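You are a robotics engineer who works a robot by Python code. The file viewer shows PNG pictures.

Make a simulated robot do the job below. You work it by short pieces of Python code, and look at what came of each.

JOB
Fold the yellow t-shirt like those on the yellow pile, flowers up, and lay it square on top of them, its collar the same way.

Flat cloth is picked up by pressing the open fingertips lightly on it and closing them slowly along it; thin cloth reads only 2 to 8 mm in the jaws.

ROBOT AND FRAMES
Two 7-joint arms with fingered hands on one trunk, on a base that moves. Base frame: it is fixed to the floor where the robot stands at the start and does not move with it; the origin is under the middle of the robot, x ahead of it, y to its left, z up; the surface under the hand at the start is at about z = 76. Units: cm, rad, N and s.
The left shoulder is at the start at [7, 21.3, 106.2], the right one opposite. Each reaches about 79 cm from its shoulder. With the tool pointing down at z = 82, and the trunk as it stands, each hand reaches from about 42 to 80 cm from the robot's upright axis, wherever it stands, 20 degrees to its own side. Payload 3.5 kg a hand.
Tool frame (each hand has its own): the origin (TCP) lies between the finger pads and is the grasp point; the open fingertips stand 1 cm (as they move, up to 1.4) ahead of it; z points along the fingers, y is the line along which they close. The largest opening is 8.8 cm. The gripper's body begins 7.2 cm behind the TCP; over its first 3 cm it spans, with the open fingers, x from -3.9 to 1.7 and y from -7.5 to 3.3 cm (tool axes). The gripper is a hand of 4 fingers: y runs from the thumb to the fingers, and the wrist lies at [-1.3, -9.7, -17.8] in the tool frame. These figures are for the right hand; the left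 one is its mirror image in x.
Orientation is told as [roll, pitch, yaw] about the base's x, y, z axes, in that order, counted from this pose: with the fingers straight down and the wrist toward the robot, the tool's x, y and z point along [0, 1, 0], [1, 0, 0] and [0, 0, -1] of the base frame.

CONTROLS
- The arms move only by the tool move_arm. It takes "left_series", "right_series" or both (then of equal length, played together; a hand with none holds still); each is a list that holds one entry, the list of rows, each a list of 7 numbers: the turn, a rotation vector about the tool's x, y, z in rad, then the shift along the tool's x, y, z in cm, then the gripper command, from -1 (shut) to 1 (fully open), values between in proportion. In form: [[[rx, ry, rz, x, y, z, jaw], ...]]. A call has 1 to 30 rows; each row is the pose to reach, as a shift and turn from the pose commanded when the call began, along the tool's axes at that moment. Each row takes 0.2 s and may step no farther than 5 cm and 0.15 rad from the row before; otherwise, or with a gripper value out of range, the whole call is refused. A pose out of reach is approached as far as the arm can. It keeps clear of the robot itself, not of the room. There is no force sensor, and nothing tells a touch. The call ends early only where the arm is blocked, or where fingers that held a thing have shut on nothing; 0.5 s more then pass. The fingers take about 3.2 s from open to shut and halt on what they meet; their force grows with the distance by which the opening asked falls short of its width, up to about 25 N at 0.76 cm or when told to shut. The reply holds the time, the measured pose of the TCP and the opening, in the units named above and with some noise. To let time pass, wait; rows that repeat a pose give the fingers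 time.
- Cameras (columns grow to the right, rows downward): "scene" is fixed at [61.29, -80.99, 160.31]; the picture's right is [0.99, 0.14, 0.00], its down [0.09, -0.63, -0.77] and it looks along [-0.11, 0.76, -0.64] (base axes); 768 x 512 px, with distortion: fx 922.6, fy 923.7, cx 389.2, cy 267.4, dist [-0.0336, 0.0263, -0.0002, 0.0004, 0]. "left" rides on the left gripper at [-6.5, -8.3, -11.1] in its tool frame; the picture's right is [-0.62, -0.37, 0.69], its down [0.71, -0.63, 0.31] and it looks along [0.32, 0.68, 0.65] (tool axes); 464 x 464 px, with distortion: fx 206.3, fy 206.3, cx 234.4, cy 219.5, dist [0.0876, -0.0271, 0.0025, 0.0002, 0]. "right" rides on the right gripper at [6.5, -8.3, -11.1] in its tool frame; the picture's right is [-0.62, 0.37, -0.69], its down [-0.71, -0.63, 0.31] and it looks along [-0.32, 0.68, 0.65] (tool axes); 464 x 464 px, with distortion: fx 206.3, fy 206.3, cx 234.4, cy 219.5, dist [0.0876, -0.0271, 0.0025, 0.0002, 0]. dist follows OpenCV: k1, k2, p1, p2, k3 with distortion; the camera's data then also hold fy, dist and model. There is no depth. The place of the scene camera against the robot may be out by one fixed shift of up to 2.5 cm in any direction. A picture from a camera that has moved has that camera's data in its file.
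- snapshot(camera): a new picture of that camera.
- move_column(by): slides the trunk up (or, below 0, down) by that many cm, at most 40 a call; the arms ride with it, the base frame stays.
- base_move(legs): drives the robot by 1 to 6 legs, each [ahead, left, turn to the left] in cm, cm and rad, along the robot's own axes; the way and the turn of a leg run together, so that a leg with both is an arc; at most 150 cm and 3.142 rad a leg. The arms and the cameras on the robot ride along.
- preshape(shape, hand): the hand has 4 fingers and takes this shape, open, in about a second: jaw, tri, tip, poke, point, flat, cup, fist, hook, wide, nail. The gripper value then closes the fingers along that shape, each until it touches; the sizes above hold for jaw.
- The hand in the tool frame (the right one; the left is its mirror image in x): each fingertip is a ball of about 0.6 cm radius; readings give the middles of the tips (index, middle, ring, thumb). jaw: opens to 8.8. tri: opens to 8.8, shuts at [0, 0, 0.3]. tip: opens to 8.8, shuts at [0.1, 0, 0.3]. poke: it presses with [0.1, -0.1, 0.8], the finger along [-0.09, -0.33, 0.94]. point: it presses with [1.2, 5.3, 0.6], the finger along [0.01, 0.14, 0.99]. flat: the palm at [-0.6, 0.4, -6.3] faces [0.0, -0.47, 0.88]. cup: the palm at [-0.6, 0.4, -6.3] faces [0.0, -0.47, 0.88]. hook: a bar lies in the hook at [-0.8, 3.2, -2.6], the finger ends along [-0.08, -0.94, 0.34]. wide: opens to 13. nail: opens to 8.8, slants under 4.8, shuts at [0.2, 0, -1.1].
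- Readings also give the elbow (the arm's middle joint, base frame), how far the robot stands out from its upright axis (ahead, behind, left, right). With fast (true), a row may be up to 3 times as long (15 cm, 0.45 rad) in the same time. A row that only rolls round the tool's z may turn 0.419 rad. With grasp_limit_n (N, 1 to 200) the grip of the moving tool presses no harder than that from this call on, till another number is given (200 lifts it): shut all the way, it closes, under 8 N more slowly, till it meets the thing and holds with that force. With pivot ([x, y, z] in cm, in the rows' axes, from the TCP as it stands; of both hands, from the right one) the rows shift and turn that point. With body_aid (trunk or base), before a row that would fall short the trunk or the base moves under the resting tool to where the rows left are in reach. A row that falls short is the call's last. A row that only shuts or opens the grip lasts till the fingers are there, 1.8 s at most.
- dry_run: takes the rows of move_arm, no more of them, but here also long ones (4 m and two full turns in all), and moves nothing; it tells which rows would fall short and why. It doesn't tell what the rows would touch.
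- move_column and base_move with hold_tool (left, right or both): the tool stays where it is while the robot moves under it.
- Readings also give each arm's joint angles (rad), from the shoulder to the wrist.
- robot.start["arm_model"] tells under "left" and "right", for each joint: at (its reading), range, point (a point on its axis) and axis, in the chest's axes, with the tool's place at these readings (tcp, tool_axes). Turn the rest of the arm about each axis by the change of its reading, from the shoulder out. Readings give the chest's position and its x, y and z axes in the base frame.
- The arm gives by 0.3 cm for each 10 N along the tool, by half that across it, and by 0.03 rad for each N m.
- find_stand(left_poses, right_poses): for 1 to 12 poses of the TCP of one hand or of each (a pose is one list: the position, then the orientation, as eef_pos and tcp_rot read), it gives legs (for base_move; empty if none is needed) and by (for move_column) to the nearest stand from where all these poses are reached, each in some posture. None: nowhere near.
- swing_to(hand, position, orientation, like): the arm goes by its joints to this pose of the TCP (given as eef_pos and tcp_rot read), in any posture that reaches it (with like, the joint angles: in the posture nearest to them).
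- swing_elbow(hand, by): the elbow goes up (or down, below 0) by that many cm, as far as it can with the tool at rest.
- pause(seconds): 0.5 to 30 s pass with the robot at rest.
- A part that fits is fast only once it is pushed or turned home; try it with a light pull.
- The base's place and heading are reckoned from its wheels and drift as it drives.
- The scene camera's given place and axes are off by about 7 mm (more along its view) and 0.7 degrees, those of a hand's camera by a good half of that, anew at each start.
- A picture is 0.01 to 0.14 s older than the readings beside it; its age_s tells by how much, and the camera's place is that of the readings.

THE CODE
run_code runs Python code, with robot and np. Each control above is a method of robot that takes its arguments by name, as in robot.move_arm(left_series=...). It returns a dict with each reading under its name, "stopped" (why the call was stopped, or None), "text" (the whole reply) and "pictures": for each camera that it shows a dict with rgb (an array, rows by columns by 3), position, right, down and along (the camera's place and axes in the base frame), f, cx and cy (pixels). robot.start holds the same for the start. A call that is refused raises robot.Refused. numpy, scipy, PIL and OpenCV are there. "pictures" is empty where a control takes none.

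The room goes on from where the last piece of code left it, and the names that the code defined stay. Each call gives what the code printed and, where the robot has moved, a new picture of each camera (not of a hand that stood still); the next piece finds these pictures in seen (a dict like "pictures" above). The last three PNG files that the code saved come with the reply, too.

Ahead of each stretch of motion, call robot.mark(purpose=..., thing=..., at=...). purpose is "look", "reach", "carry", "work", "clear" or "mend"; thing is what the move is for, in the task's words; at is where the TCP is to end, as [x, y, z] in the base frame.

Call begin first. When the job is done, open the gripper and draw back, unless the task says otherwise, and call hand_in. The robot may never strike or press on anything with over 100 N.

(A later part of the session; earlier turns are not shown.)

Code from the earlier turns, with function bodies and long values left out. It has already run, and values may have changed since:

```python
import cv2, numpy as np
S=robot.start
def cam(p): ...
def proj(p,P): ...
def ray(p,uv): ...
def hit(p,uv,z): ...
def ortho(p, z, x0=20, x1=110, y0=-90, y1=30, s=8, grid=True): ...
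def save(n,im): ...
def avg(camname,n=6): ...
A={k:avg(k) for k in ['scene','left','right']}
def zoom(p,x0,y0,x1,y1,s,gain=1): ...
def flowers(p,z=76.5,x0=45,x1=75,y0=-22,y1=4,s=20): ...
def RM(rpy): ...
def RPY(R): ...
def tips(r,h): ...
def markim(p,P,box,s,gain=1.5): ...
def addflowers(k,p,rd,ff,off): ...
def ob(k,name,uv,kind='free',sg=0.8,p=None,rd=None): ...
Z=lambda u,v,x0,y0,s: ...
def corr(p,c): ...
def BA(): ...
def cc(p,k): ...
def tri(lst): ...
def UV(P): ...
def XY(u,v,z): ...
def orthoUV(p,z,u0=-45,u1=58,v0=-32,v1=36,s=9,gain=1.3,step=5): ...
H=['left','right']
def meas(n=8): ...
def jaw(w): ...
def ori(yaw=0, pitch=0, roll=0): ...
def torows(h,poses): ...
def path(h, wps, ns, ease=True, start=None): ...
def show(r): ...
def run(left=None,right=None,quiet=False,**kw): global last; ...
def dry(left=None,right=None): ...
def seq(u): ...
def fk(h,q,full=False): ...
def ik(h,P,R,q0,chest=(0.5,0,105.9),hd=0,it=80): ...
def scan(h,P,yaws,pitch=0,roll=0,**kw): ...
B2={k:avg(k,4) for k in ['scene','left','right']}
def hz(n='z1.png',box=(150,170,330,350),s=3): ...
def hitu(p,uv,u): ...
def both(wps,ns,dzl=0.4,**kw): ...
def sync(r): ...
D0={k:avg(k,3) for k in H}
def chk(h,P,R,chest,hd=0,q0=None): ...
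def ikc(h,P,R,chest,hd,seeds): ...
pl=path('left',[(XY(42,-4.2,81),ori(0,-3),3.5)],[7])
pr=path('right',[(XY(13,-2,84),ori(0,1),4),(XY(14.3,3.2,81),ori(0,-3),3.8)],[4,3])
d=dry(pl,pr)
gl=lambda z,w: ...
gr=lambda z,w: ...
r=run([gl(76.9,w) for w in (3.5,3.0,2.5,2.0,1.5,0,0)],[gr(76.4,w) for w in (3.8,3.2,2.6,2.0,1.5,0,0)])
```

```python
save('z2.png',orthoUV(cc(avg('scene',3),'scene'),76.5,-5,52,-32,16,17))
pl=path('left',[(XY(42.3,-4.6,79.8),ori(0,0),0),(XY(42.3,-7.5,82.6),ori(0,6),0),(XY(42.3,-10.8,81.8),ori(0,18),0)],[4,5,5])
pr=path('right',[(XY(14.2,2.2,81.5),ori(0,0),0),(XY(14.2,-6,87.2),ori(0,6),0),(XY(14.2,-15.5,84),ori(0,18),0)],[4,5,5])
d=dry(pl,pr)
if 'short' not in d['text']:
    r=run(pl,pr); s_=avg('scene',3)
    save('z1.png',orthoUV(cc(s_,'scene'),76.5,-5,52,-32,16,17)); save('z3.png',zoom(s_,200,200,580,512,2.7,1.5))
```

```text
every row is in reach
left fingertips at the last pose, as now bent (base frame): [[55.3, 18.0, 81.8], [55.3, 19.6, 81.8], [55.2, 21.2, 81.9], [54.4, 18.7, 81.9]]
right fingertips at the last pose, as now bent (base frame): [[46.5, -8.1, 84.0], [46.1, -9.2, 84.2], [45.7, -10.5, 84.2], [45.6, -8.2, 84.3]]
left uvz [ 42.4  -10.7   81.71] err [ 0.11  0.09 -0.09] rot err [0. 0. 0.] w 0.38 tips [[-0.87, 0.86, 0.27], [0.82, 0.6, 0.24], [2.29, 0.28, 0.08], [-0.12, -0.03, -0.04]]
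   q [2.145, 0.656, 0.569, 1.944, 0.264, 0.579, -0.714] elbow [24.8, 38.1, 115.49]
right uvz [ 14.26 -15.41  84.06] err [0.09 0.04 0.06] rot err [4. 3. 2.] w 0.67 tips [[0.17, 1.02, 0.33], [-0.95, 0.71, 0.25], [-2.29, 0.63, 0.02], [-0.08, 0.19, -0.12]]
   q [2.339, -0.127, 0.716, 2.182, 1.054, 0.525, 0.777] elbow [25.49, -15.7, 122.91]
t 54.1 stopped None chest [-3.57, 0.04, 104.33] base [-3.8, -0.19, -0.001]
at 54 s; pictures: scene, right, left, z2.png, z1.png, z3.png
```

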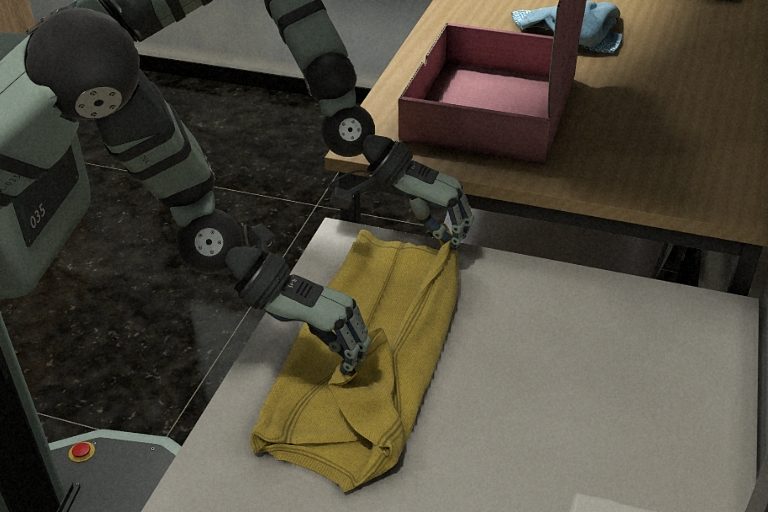

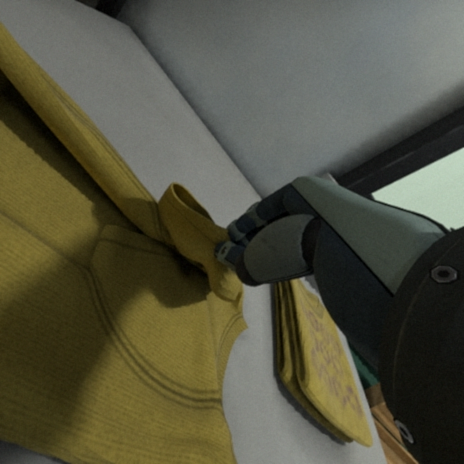

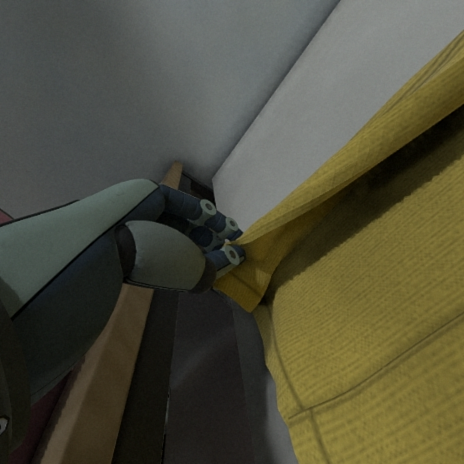

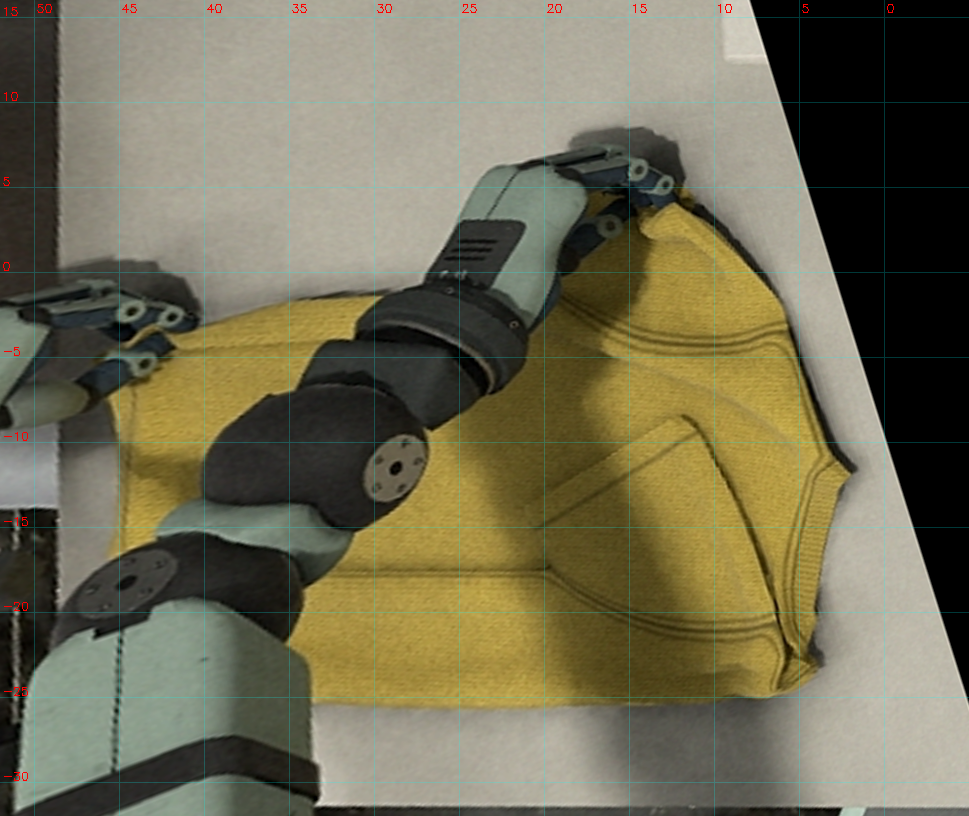

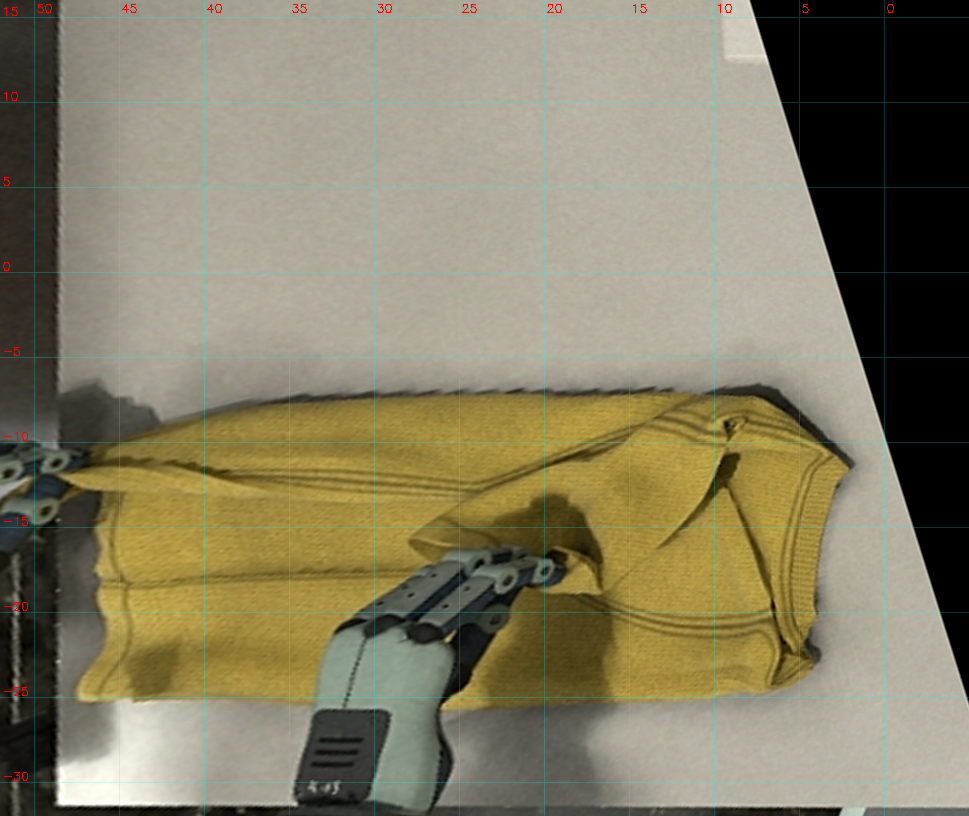

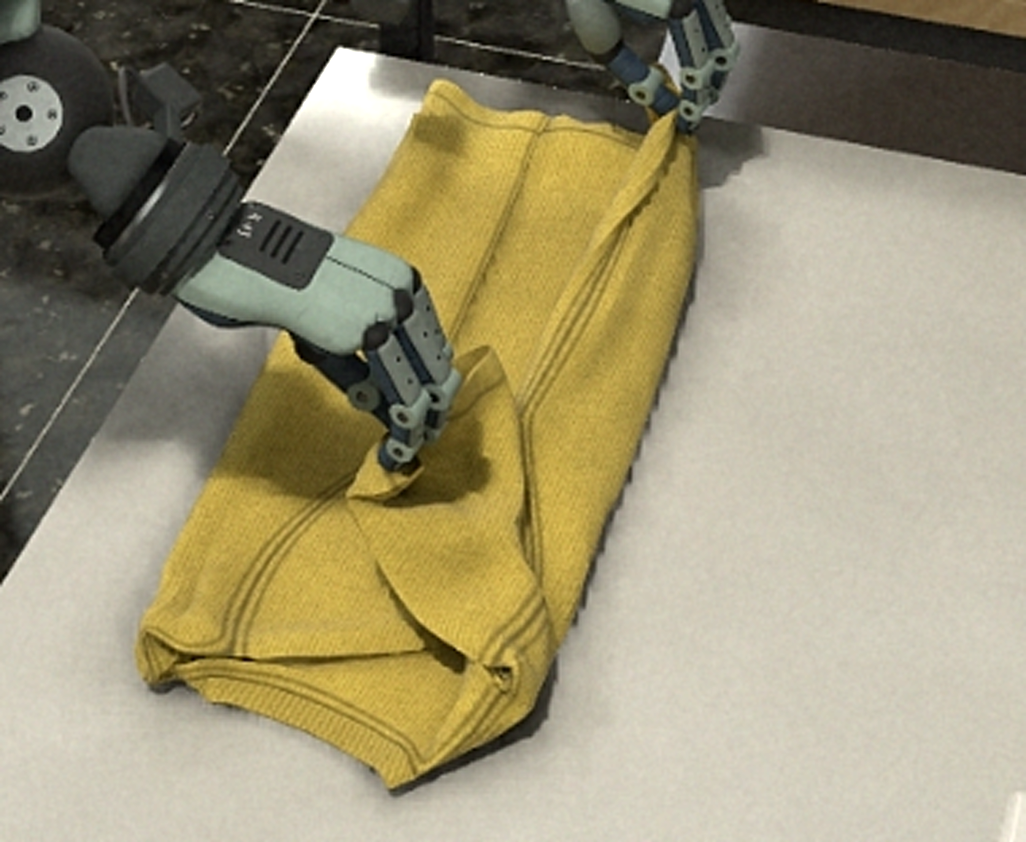

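```python
pl=path('left',[(XY(42.5,-12.8,78.9),ori(0,28),0)],[6])
pr=path('right',[(XY(13.8,-19.3,79.2),ori(0,28),0)],[6])
d=dry(pl,pr)
if 'short' not in d['text']:
    r=run(pl,pr); s_=avg('scene',3)
    save('z1.png',orthoUV(cc(s_,'scene'),77,-5,52,-32,0,17)); save('z3.png',zoom(s_,200,200,580,512,2.7,1.5))
```

```text
right hand would fall short: row 5, 6 (row 5: joint 5 at its end (1 is at the shoulder); short by 1.1 cm and 0.035 rad; another posture of the arm reaches the last pose; with body_aid the robot looks for a place from which the rows are in reach)
left fingertips at the last pose, as now bent (base frame): [[53.4, 18.5, 79.1], [53.4, 20.2, 79.0], [53.3, 21.7, 79.0], [52.6, 19.4, 79.0]]
right fingertips at the last pose, as now bent (base frame): [[42.7, -7.9, 79.4], [42.3, -9.0, 79.4], [41.8, -10.3, 79.5], [41.8, -7.9, 79.4]]
at 54 s; pictures: scene
```

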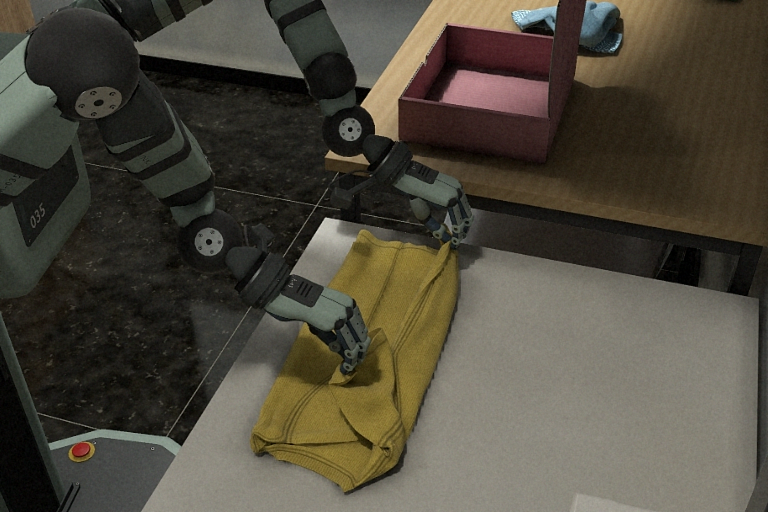

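```python
for yw,pt in [(0,22),(5,22),(10,22),(10,18),(15,20)]:
    pr=path('right',[(XY(13.8,-19.3,79.2),ori(yw,pt),0)],[6])
    d=robot.dry_run(left_series=[torows('left',pl)],right_series=[torows('right',pr)])
    if 'short' not in d['text']: break
print(yw,pt,d['text'][:100])
if 'short' not in d['text']:
    r=run(pl,pr); s_=avg('scene',3)
    save('z1.png',orthoUV(cc(s_,'scene'),77,-5,52,-32,0,17)); save('z3.png',zoom(s_,200,200,580,512,2.7,1.5))
```

```text
0 22 every row is in reach
left fingertips at the last pose, as now bent (base frame): [[53.4, 18.5, 79.1
left uvz [ 42.58 -12.75  78.83] err [ 0.06  0.07 -0.07] rot err [ 2. -3. -0.] w 0.38 tips [[-0.87, 0.86, 0.27], [0.82, 0.6, 0.24], [2.29, 0.28, 0.08], [-0.12, -0.03, -0.04]]
   q [2.0, 0.744, 0.452, 2.039, -0.237, 0.843, -1.107] elbow [24.71, 40.29, 111.3]
right uvz [ 13.87 -19.27  79.27] err [0.04 0.06 0.07] rot err [2. 4. 3.] w 0.67 tips [[0.17, 1.02, 0.33], [-0.95, 0.71, 0.25], [-2.29, 0.63, 0.02], [-0.08, 0.19, -0.12]]
   q [2.126, -0.335, 0.705, 2.251, 1.384, 0.654, 1.241] elbow [27.39, -9.8, 116.69]
t 56.4 stopped None chest [-3.61, 0.1, 104.22] base [-3.8, -0.19, -0.001]
at 56 s; pictures: scene, right, left, z1.png, z3.png
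```

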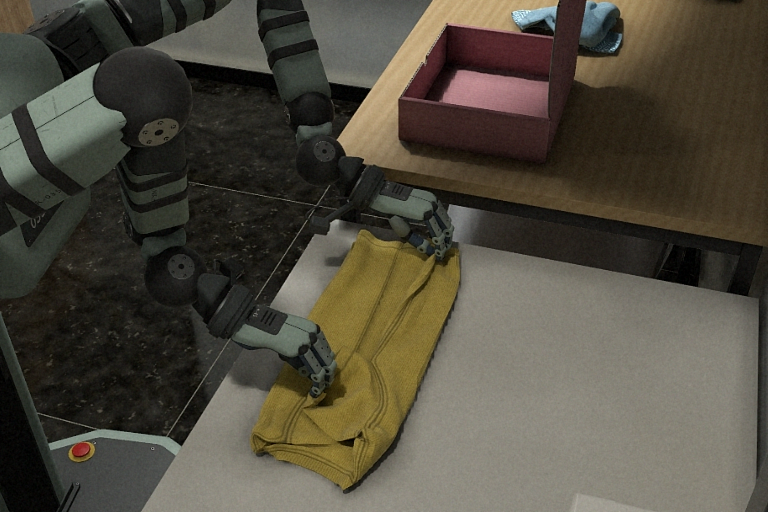

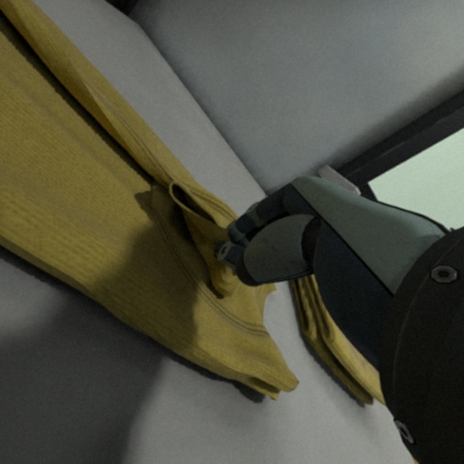

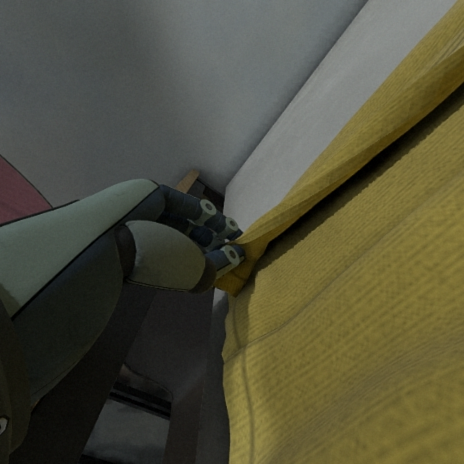

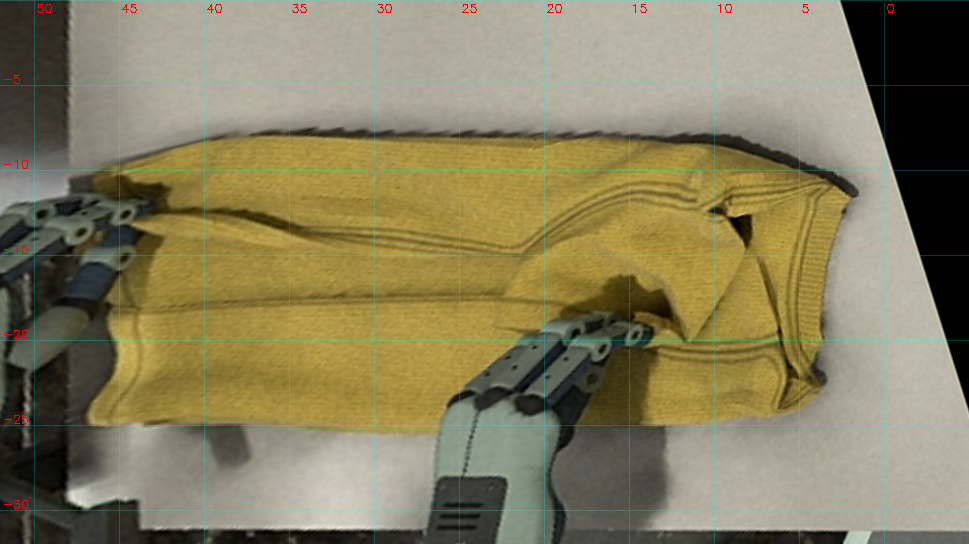

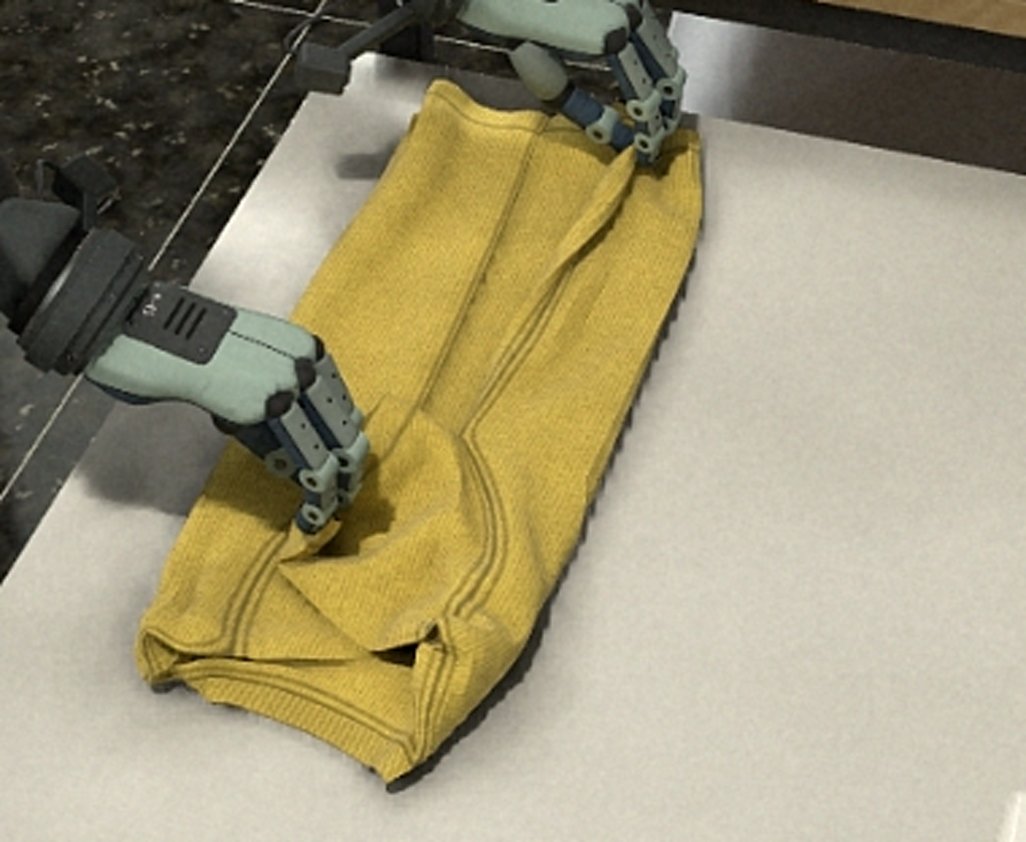

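```python
robot.mark(purpose="clear",thing="yellow t-shirt",at=list(map(float,XY(12,-23,89))))
pl=[(XY(42.5,-12.8,78.9),ori(0,28),1.5),(XY(42.5,-13.3,79.1),ori(0,28),2.6)];pr=[(XY(13.8,-19.3,79.2),ori(0,22),1.6),(XY(13.8,-19.7,79.5),ori(2,21),2.8)]
pl+=path('left',[(XY(42.5,-16.5,80.6),ori(0,24),3.2),(XY(41,-17,89),ori(-15,10),4.5)],[4,5],start=pl[-1])
pr+=path('right',[(XY(13.6,-22.5,81.2),ori(10,14),3.4),(XY(13,-21,89),ori(25,5),4.5)],[4,5],start=pr[-1])
d=dry(pl,pr)
if 'short' not in d['text']:
    r=run(pl,pr); s_=avg('scene',3)
    save('z1.png',orthoUV(cc(s_,'scene'),77,-5,52,-32,0,17)); save('z3.png',zoom(s_,200,200,580,512,2.7,1.5))
```

```text
every row is in reach
left fingertips at the last pose, as now bent (base frame): [[48.8, 17.5, 88.9], [49.2, 19.2, 88.9], [49.4, 20.6, 89.0], [48.2, 18.5, 89.1]]
right fingertips at the last pose, as now bent (base frame): [[40.8, -8.0, 88.8], [40.9, -9.2, 88.9], [41.1, -10.5, 89.1], [40.0, -8.4, 89.1]]
left uvz [ 41.08 -16.93  88.94] err [ 0.08  0.07 -0.06] rot err [-2. -1.  6.] w 4.49 tips [[-0.47, 2.92, 0.32], [0.97, 2.77, 0.28], [2.3, 2.91, 0.01], [0.13, -2.87, 0.32]]
   q [2.515, 0.759, 0.483, 2.107, 0.356, 0.18, -0.819] elbow [18.22, 40.61, 120.89]
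right uvz [ 13.04 -20.9   89.03] err [0.1  0.02 0.03] rot err [ 6. -0. -0.] w 4.37 tips [[0.53, 2.9, 0.23], [-1.01, 2.74, 0.42], [-2.25, 2.95, -0.02], [0.04, -2.87, 0.3]]
   q [2.447, 0.459, 0.909, 2.363, 0.841, 0.332, -0.059] elbow [22.0, -32.4, 124.31]
t 59.9 stopped None chest [-3.64, 0.05, 104.32] base [-3.8, -0.19, -0.001]
at 60 s; pictures: scene, right, left, z1.png, z3.png
```

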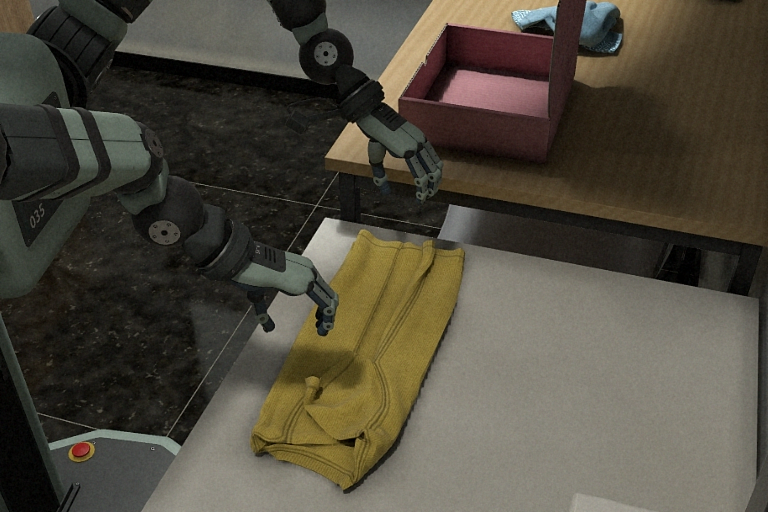

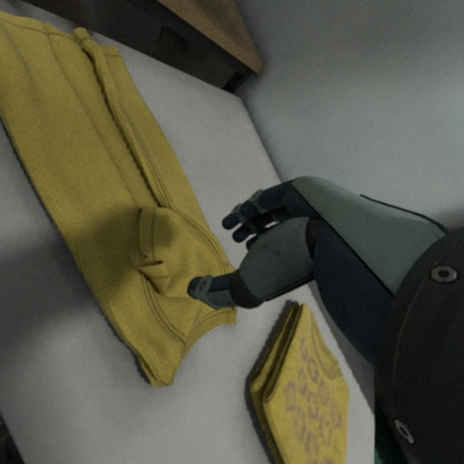

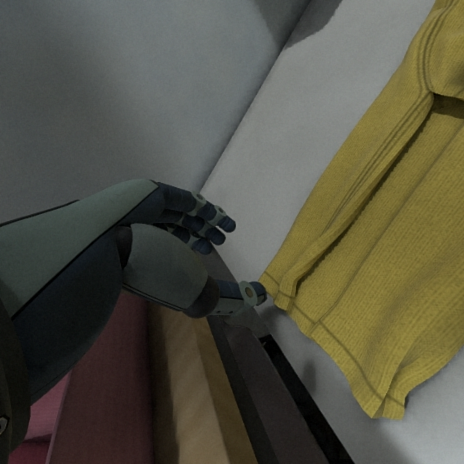

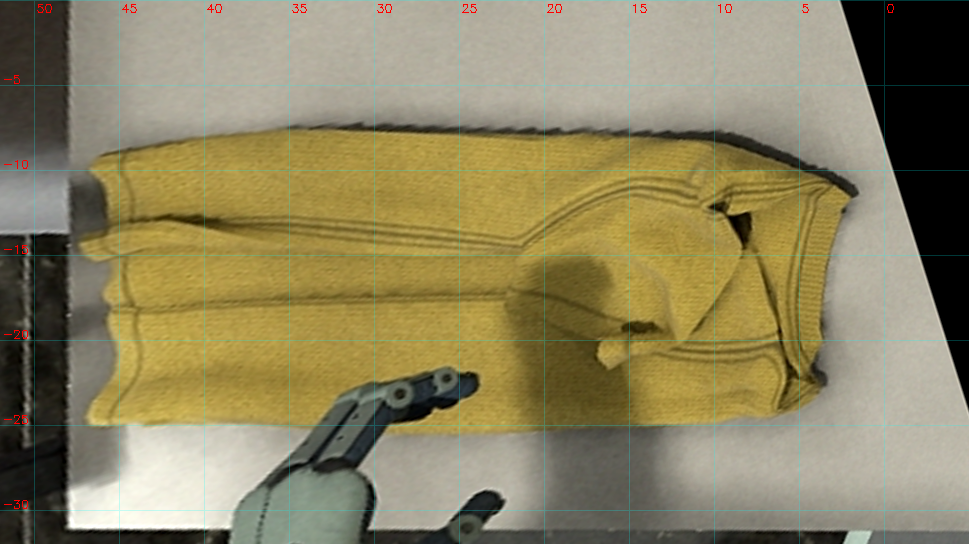

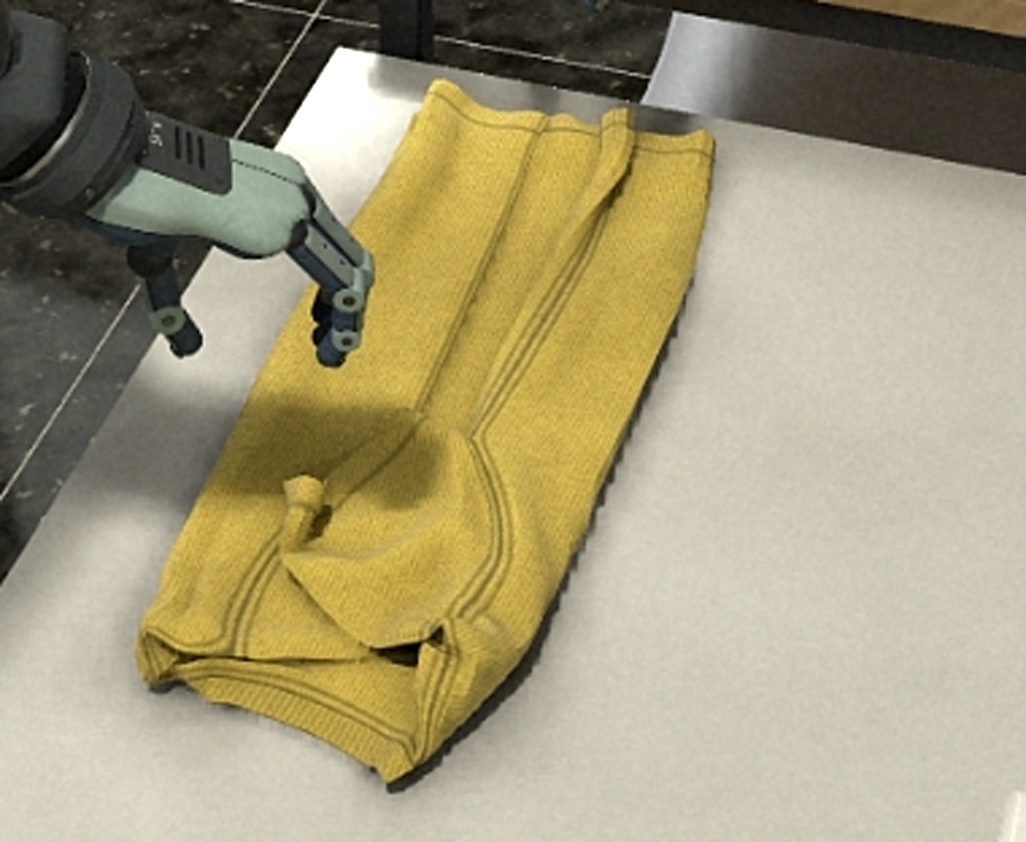

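```python
E={k:avg(k,6) for k in ['scene','left','right']}
save('z1.png',zoom(E['right'],90,170,260,400,4.5,1.9)); save('z2.png',zoom(E['scene'],240,340,430,505,5.5,1.6)); save('z3.png',zoom(E['left'],240,190,464,430,4.2,1.6))
```

```text
at 60 s; pictures: z1.png, z2.png, z3.png
```

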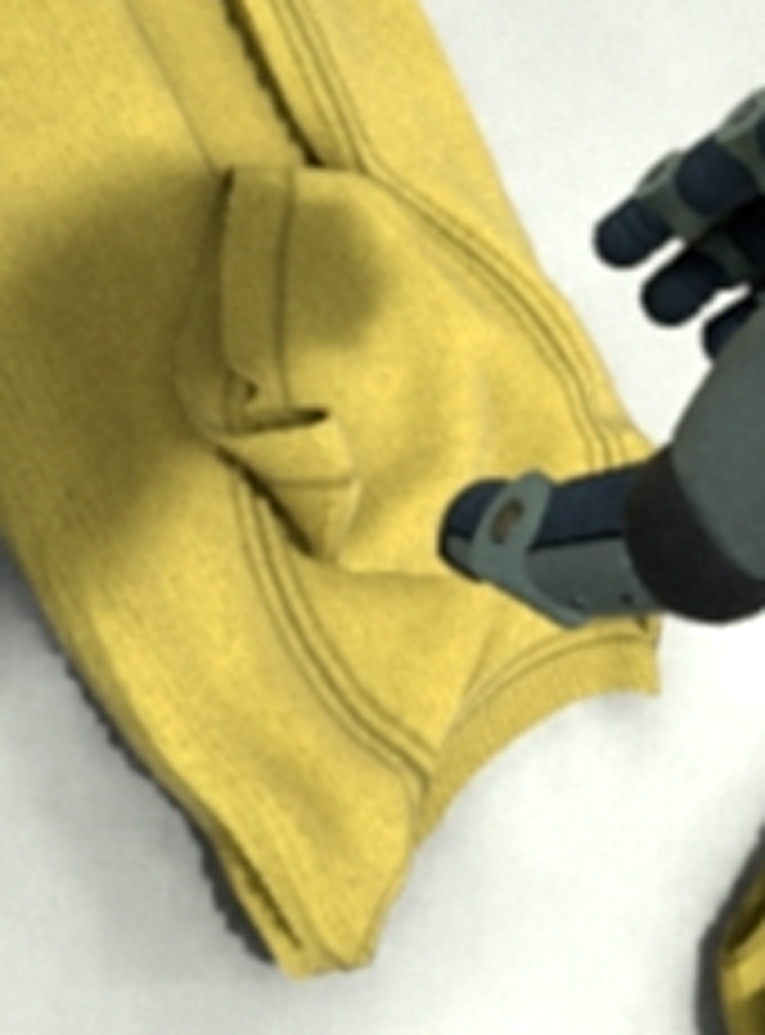

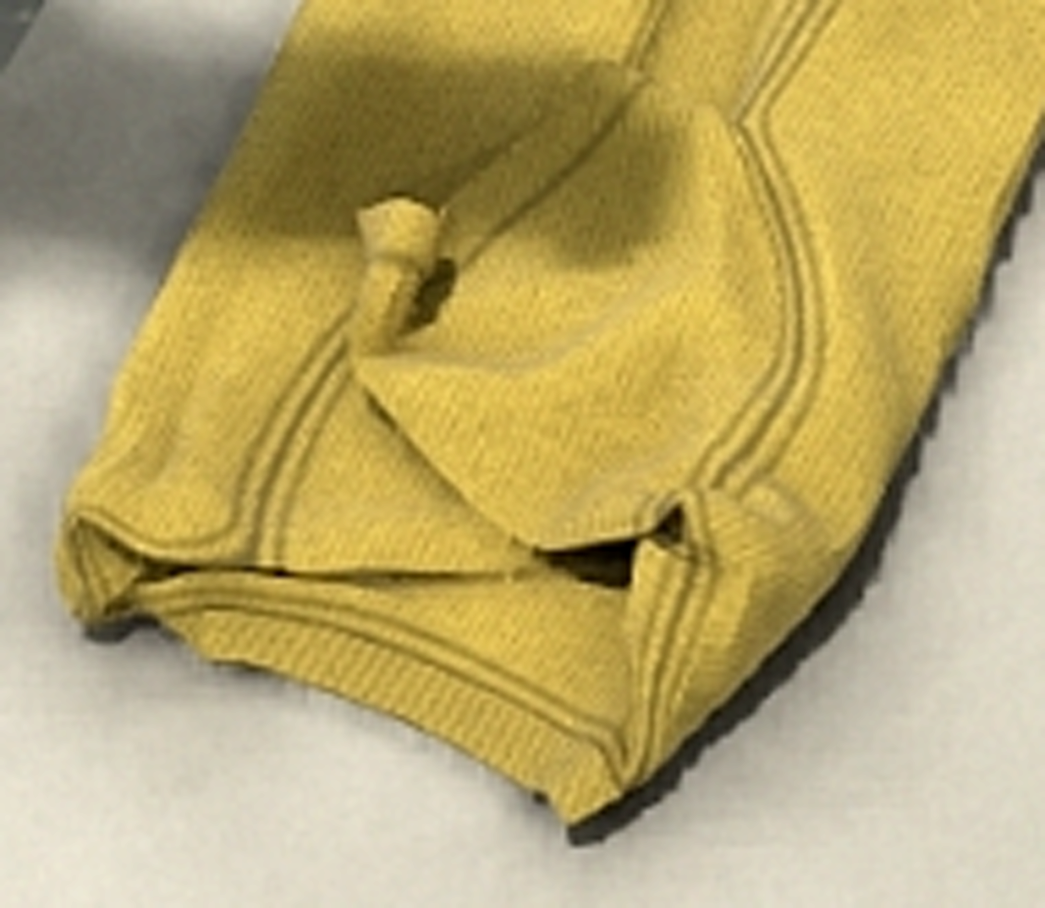

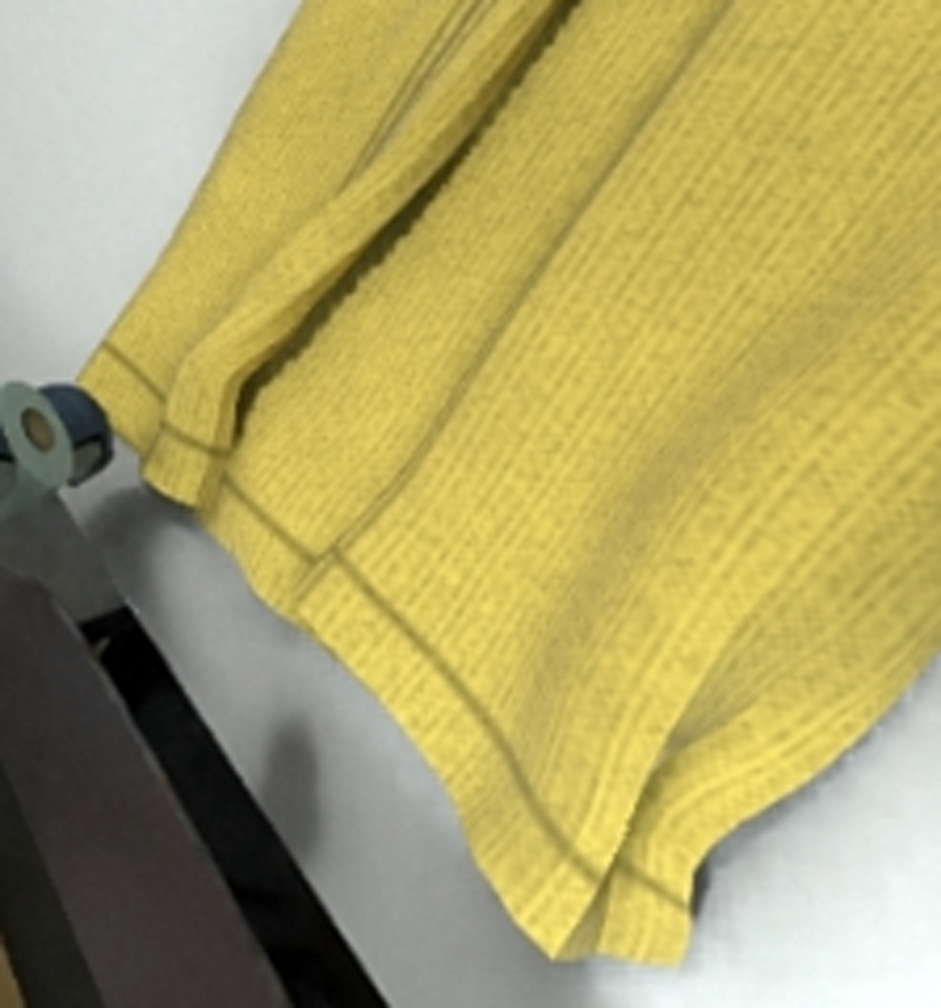

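```python
sc,lc,rc=[cc(E[k],k) for k in ['scene','left','right']]
zs=lambda u,v:Z(u,v,240,340,5.5); zr=lambda u,v:Z(u,v,90,170,4.5); zl=lambda u,v:Z(u,v,240,190,4.2)
for n,a,b in [('tip',(430,205),(330,418)),('tipL',(358,212),(218,436)),('base',(357,368),(325,562)),('pit',(745,122),(362,172)),('cuff2',(612,62),(232,168)),('neckF',(570,825),(660,693)),('shN',(262,568),(432,783)),('cornerN',(80,512),(365,965)),('armhole',(795,300),(510,285))]:
    X,e=tri([(sc,zs(*a)),(rc,zr(*b))]); print(n,UV(X),e)
zs2=lambda u,v:Z(u,v,200,200,2.7)
for n,a,b in [('hemNtop',(440,80),(555,958)),('hem seam',(545,115),(297,610)),('hemcurl',(630,110),(147,475)),('pitF',(474,435),None)]:
    if b: X,e=tri([(sc,zs2(*a)),(lc,zl(*b))]); print(n,UV(X),e)
print(UV(hit(sc,[zs(685,490),zs(540,548),zs(645,545)],78.5)))
save('z1.png',np.vstack([orthoUV(lc,77,-2,52,-30,-3,18),orthoUV(rc,77,-2,52,-30,-3,18)]))
```

```text
tip [ 14.53 -19.35  79.5 ] [array([-0.8,  0.6]), array([ 0.5, -1.1])]
tipL [ 15.2  -21.26  78.14] [array([ 0.1, -0.1]), array([-0.1,  0.2])]
base [ 11.38 -19.87  77.55] [array([-0.4,  0.2]), array([ 0.2, -0.5])]
pit [ 20.45 -14.12  77.92] [array([-0.3,  0.4]), array([ 0.1, -0.4])]
cuff2 [ 21.49 -17.67  77.74] [array([-0.5,  0.6]), array([ 0.3, -0.8])]
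neckF [  1.92 -11.6   77.04] [array([ 0.1, -0.1]), array([-0. ,  0.1])]
shN [  5.58 -19.72  77.65] [array([-0.9,  0.3]), array([ 0.4, -1.2])]
cornerN [  4.66 -23.26  79.19] [array([-1.2,  0.3]), array([ 0.7, -2.1])]
armhole [ 15.49 -11.25  78.32] [array([ 0.5, -0.6]), array([-0.2,  0.5])]
hemNtop [ 45.02 -24.37  78.17] [array([-1.8,  1. ]), array([-5.4, -1.9])]
hem seam [ 44.77 -18.22  77.46] [array([-0.6,  0.6]), array([-1.4, -0.1])]
hemcurl [ 45.29 -13.72  78.37] [array([-0.8,  1. ]), array([-1.6,  0.1])]
[[  9.53 -11.77  78.5 ]
 [  7.2  -14.09  78.5 ]
 [  7.91 -12.08  78.5 ]]
at 60 s; pictures: z1.png
```

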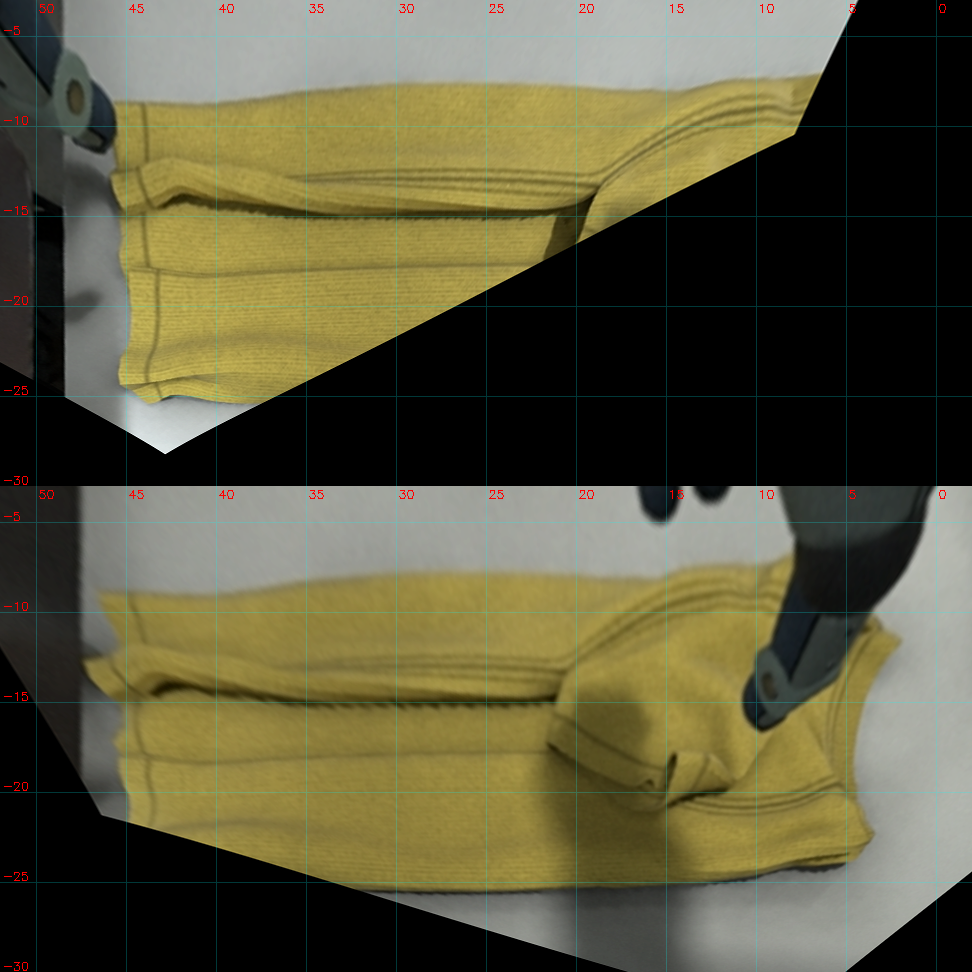

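```python
robot.mark(purpose="work",thing="yellow t-shirt",at=list(map(float,XY(13.5,-22.8,77.9))))
pr=path('right',[(XY(8.8,-12.2,82),ori(15,0),1.8),(XY(8.3,-11.0,77.7),ori(15,0),1.5),(XY(11,-13.5,79.8),ori(12,0),1.5),(XY(13.8,-16.5,78.3),ori(10,0),1.5),(XY(13.8,-20,77.9),ori(10,0),1.5),(XY(13.8,-22.8,77.9),ori(12,0),1.5),(XY(17,-23,86),ori(30,0),3)],[7,5,3,3,3,3,5])
d=dry(None,pr)
if 'short' not in d['text']:
    r=run(None,pr); s_=avg('scene',3)
    save('z1.png',orthoUV(cc(s_,'scene'),77,-5,52,-32,0,17)); save('z2.png',zoom(s_,240,340,430,505,5.5,1.6))
```

```text
every row is in reach
right fingertips at the last pose, as now bent (base frame): [[41.1, -2.7, 85.7], [41.5, -4.1, 85.6], [42.0, -5.3, 86.0], [35.8, -5.2, 85.7]]
left uvz [ 41.09 -16.96  88.97] err [ 0.06  0.09 -0.03] rot err [-3. -2.  6.] w 4.51 tips [[-0.47, 2.92, 0.32], [0.97, 2.77, 0.28], [2.3, 2.91, 0.01], [0.13, -2.87, 0.32]]
   q [2.513, 0.761, 0.483, 2.108, 0.354, 0.182, -0.82] elbow [18.22, 40.61, 120.89]
right uvz [ 17.09 -22.94  86.02] err [0.07 0.08 0.02] rot err [-1. -4. -1.] w 2.78 tips [[0.48, 2.11, 0.39], [-1.09, 2.12, 0.33], [-2.3, 2.23, 0.07], [-0.06, -2.21, 0.3]]
   q [2.304, 0.335, 1.007, 2.286, 0.874, 0.305, -0.066] elbow [25.39, -28.71, 122.4]
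t 66.1 stopped None chest [-3.64, 0.05, 104.36] base [-3.8, -0.19, -0.001]
at 66 s; pictures: scene, right, z1.png, z2.png
```

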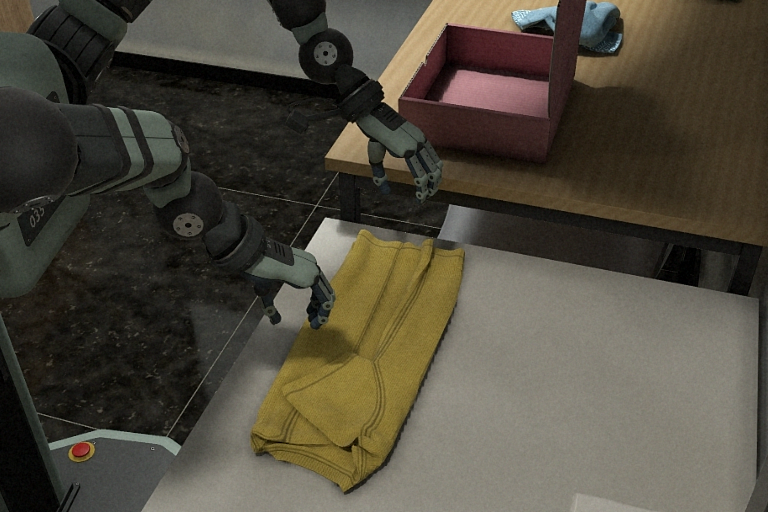

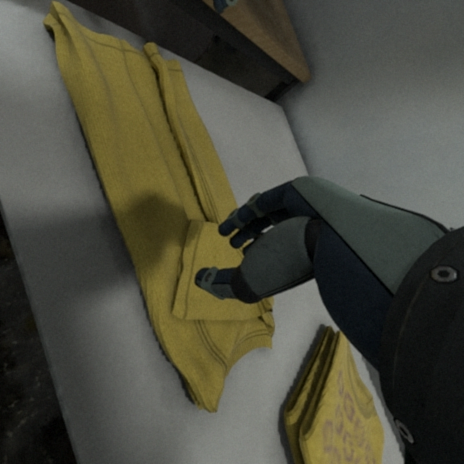

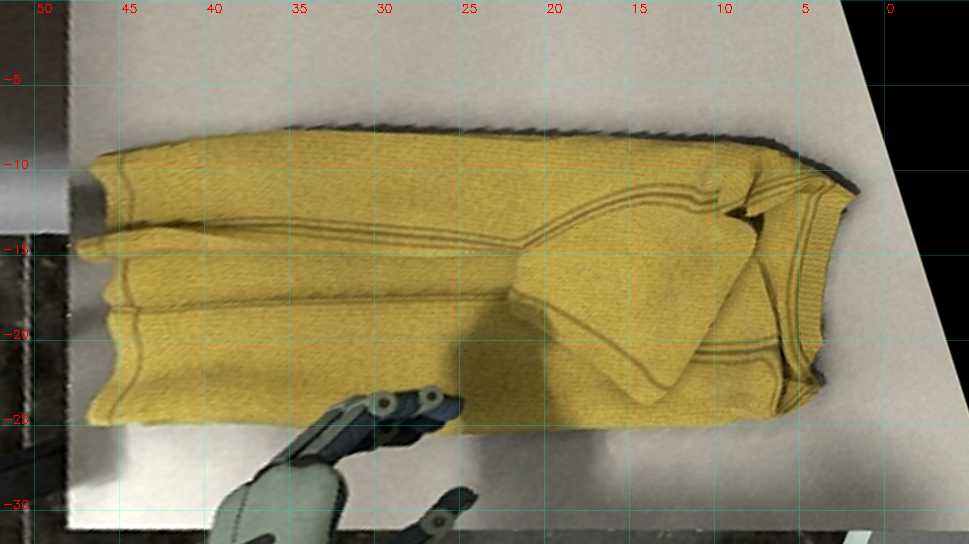

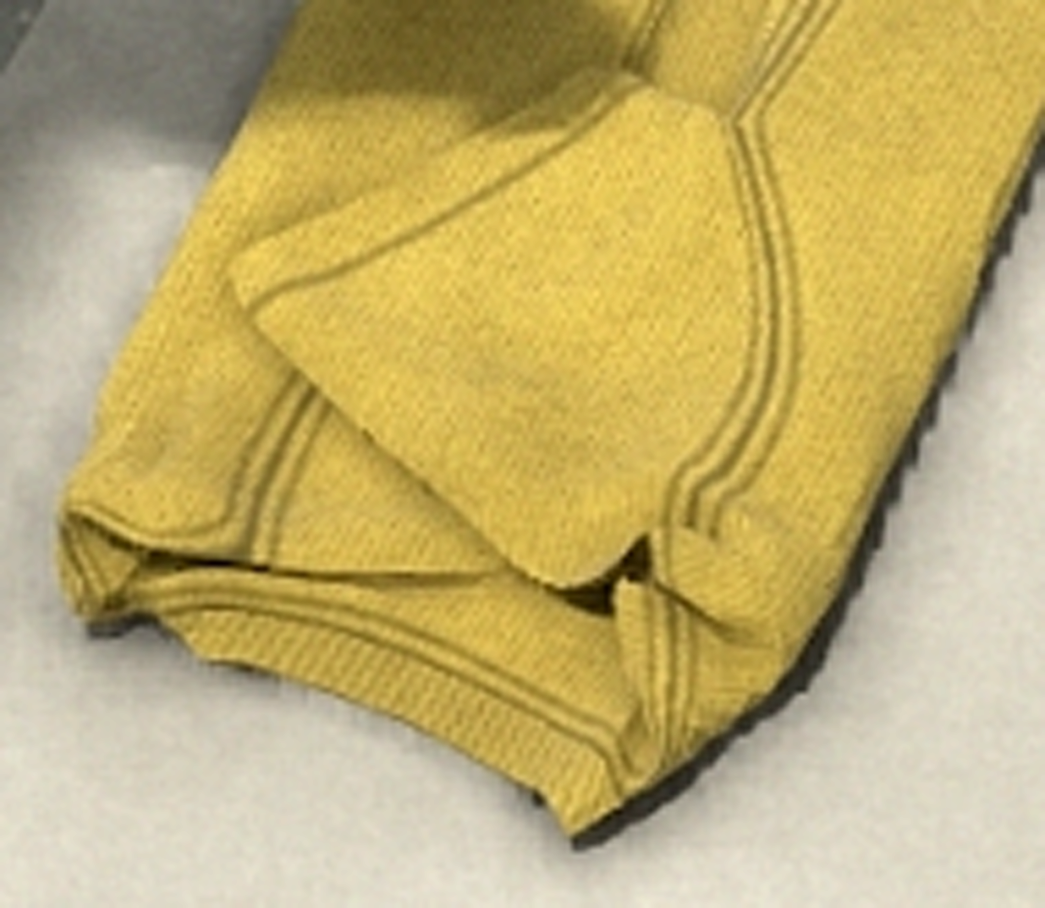

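```python
sc0=cc(A['scene'],'scene'); p=np.array(S['left_eef_pos']);R=RM(S['left_tcp_rot'])
G=[p+R@np.array([-6.5,y,z]) for y in (-12,-10,-8,-6) for z in (-9,-11,-13)]+[p+R@np.array([0,y,z]) for y in (-8,-6) for z in (-7,-9)]
save('z1.png',markim(sc0,G,(240,10,430,160),5,2.2))
# wood edge from the left pictures
for nm,pp,uv in [('B2',cc(B2['left'],'left'),[(126,300),(126,450)]),('E',cc(E['left'],'left'),[(209,318),(250,460)])]:
    for z in (83,85,86): print(nm,z,UV(hit(pp,uv,z))[:,:2].ravel())
Lp=[(XY(42.5,-12.2,83),ori(-85,0,-8),3.6),(XY(43.2,-12,77.3),ori(-85,0,-8),3.6),(XY(38,-12,87),ori(-85,0,-8),0),(XY(24,-12,91),ori(-88,-5,-8),0),(XY(14,-12,86),ori(-90,-12,-5),0),(XY(8,-12,79.5),ori(-90,-15,-5),0),(XY(3,-12,79.5),ori(-90,-15,-5),0)]
Rp=[(XY(42.5,-21.8,83),ori(88,0,0),3.6),(XY(43.6,-21.8,76.8),ori(88,0,0),3.6),(XY(38,-21.8,87),ori(88,0,0),0),(XY(24,-21.8,91),ori(90,10,0),0),(XY(14,-21.8,86),ori(90,20,0),0),(XY(8,-21.8,79.5),ori(90,25,0),0),(XY(3,-21.8,79.5),ori(90,25,0),0)]
d=dry(Lp,Rp)
```

```text
B2 83 [53.62 13.87 53.77  3.47]
B2 85 [49.15 10.75 49.26  2.77]
B2 86 [46.91  9.19 47.    2.43]
E 83 [ 50.61 -11.33  51.48 -22.4 ]
E 85 [ 48.73 -13.66  49.49 -23.23]
E 86 [ 47.8  -14.83  48.49 -23.64]
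left hand would fall short: row 6, 7 (row 6: the arm would meet the robot's body; short by 2.3 cm and 0.017 rad; no clear posture reaches the last pose from here; it does with the base 0.0 cm ahead and -10.0 to the left; it does with the tool turned by [-0.087, -0.506, -0.14] rad about the base axes; with body_aid the robot looks for a place from which the rows are in reach)
left fingertips at the last pose, as now bent (base frame): [[46.2, -22.3, 78.5], [47.7, -22.4, 78.4], [49.0, -22.8, 78.5], [47.7, -16.8, 79.9]]
right fingertips at the last pose, as now bent (base frame): [[37.3, -16.0, 80.0], [38.8, -16.3, 80.1], [40.1, -16.5, 80.3], [37.3, -20.0, 78.3]]
at 66 s; pictures: scene, z1.png
```

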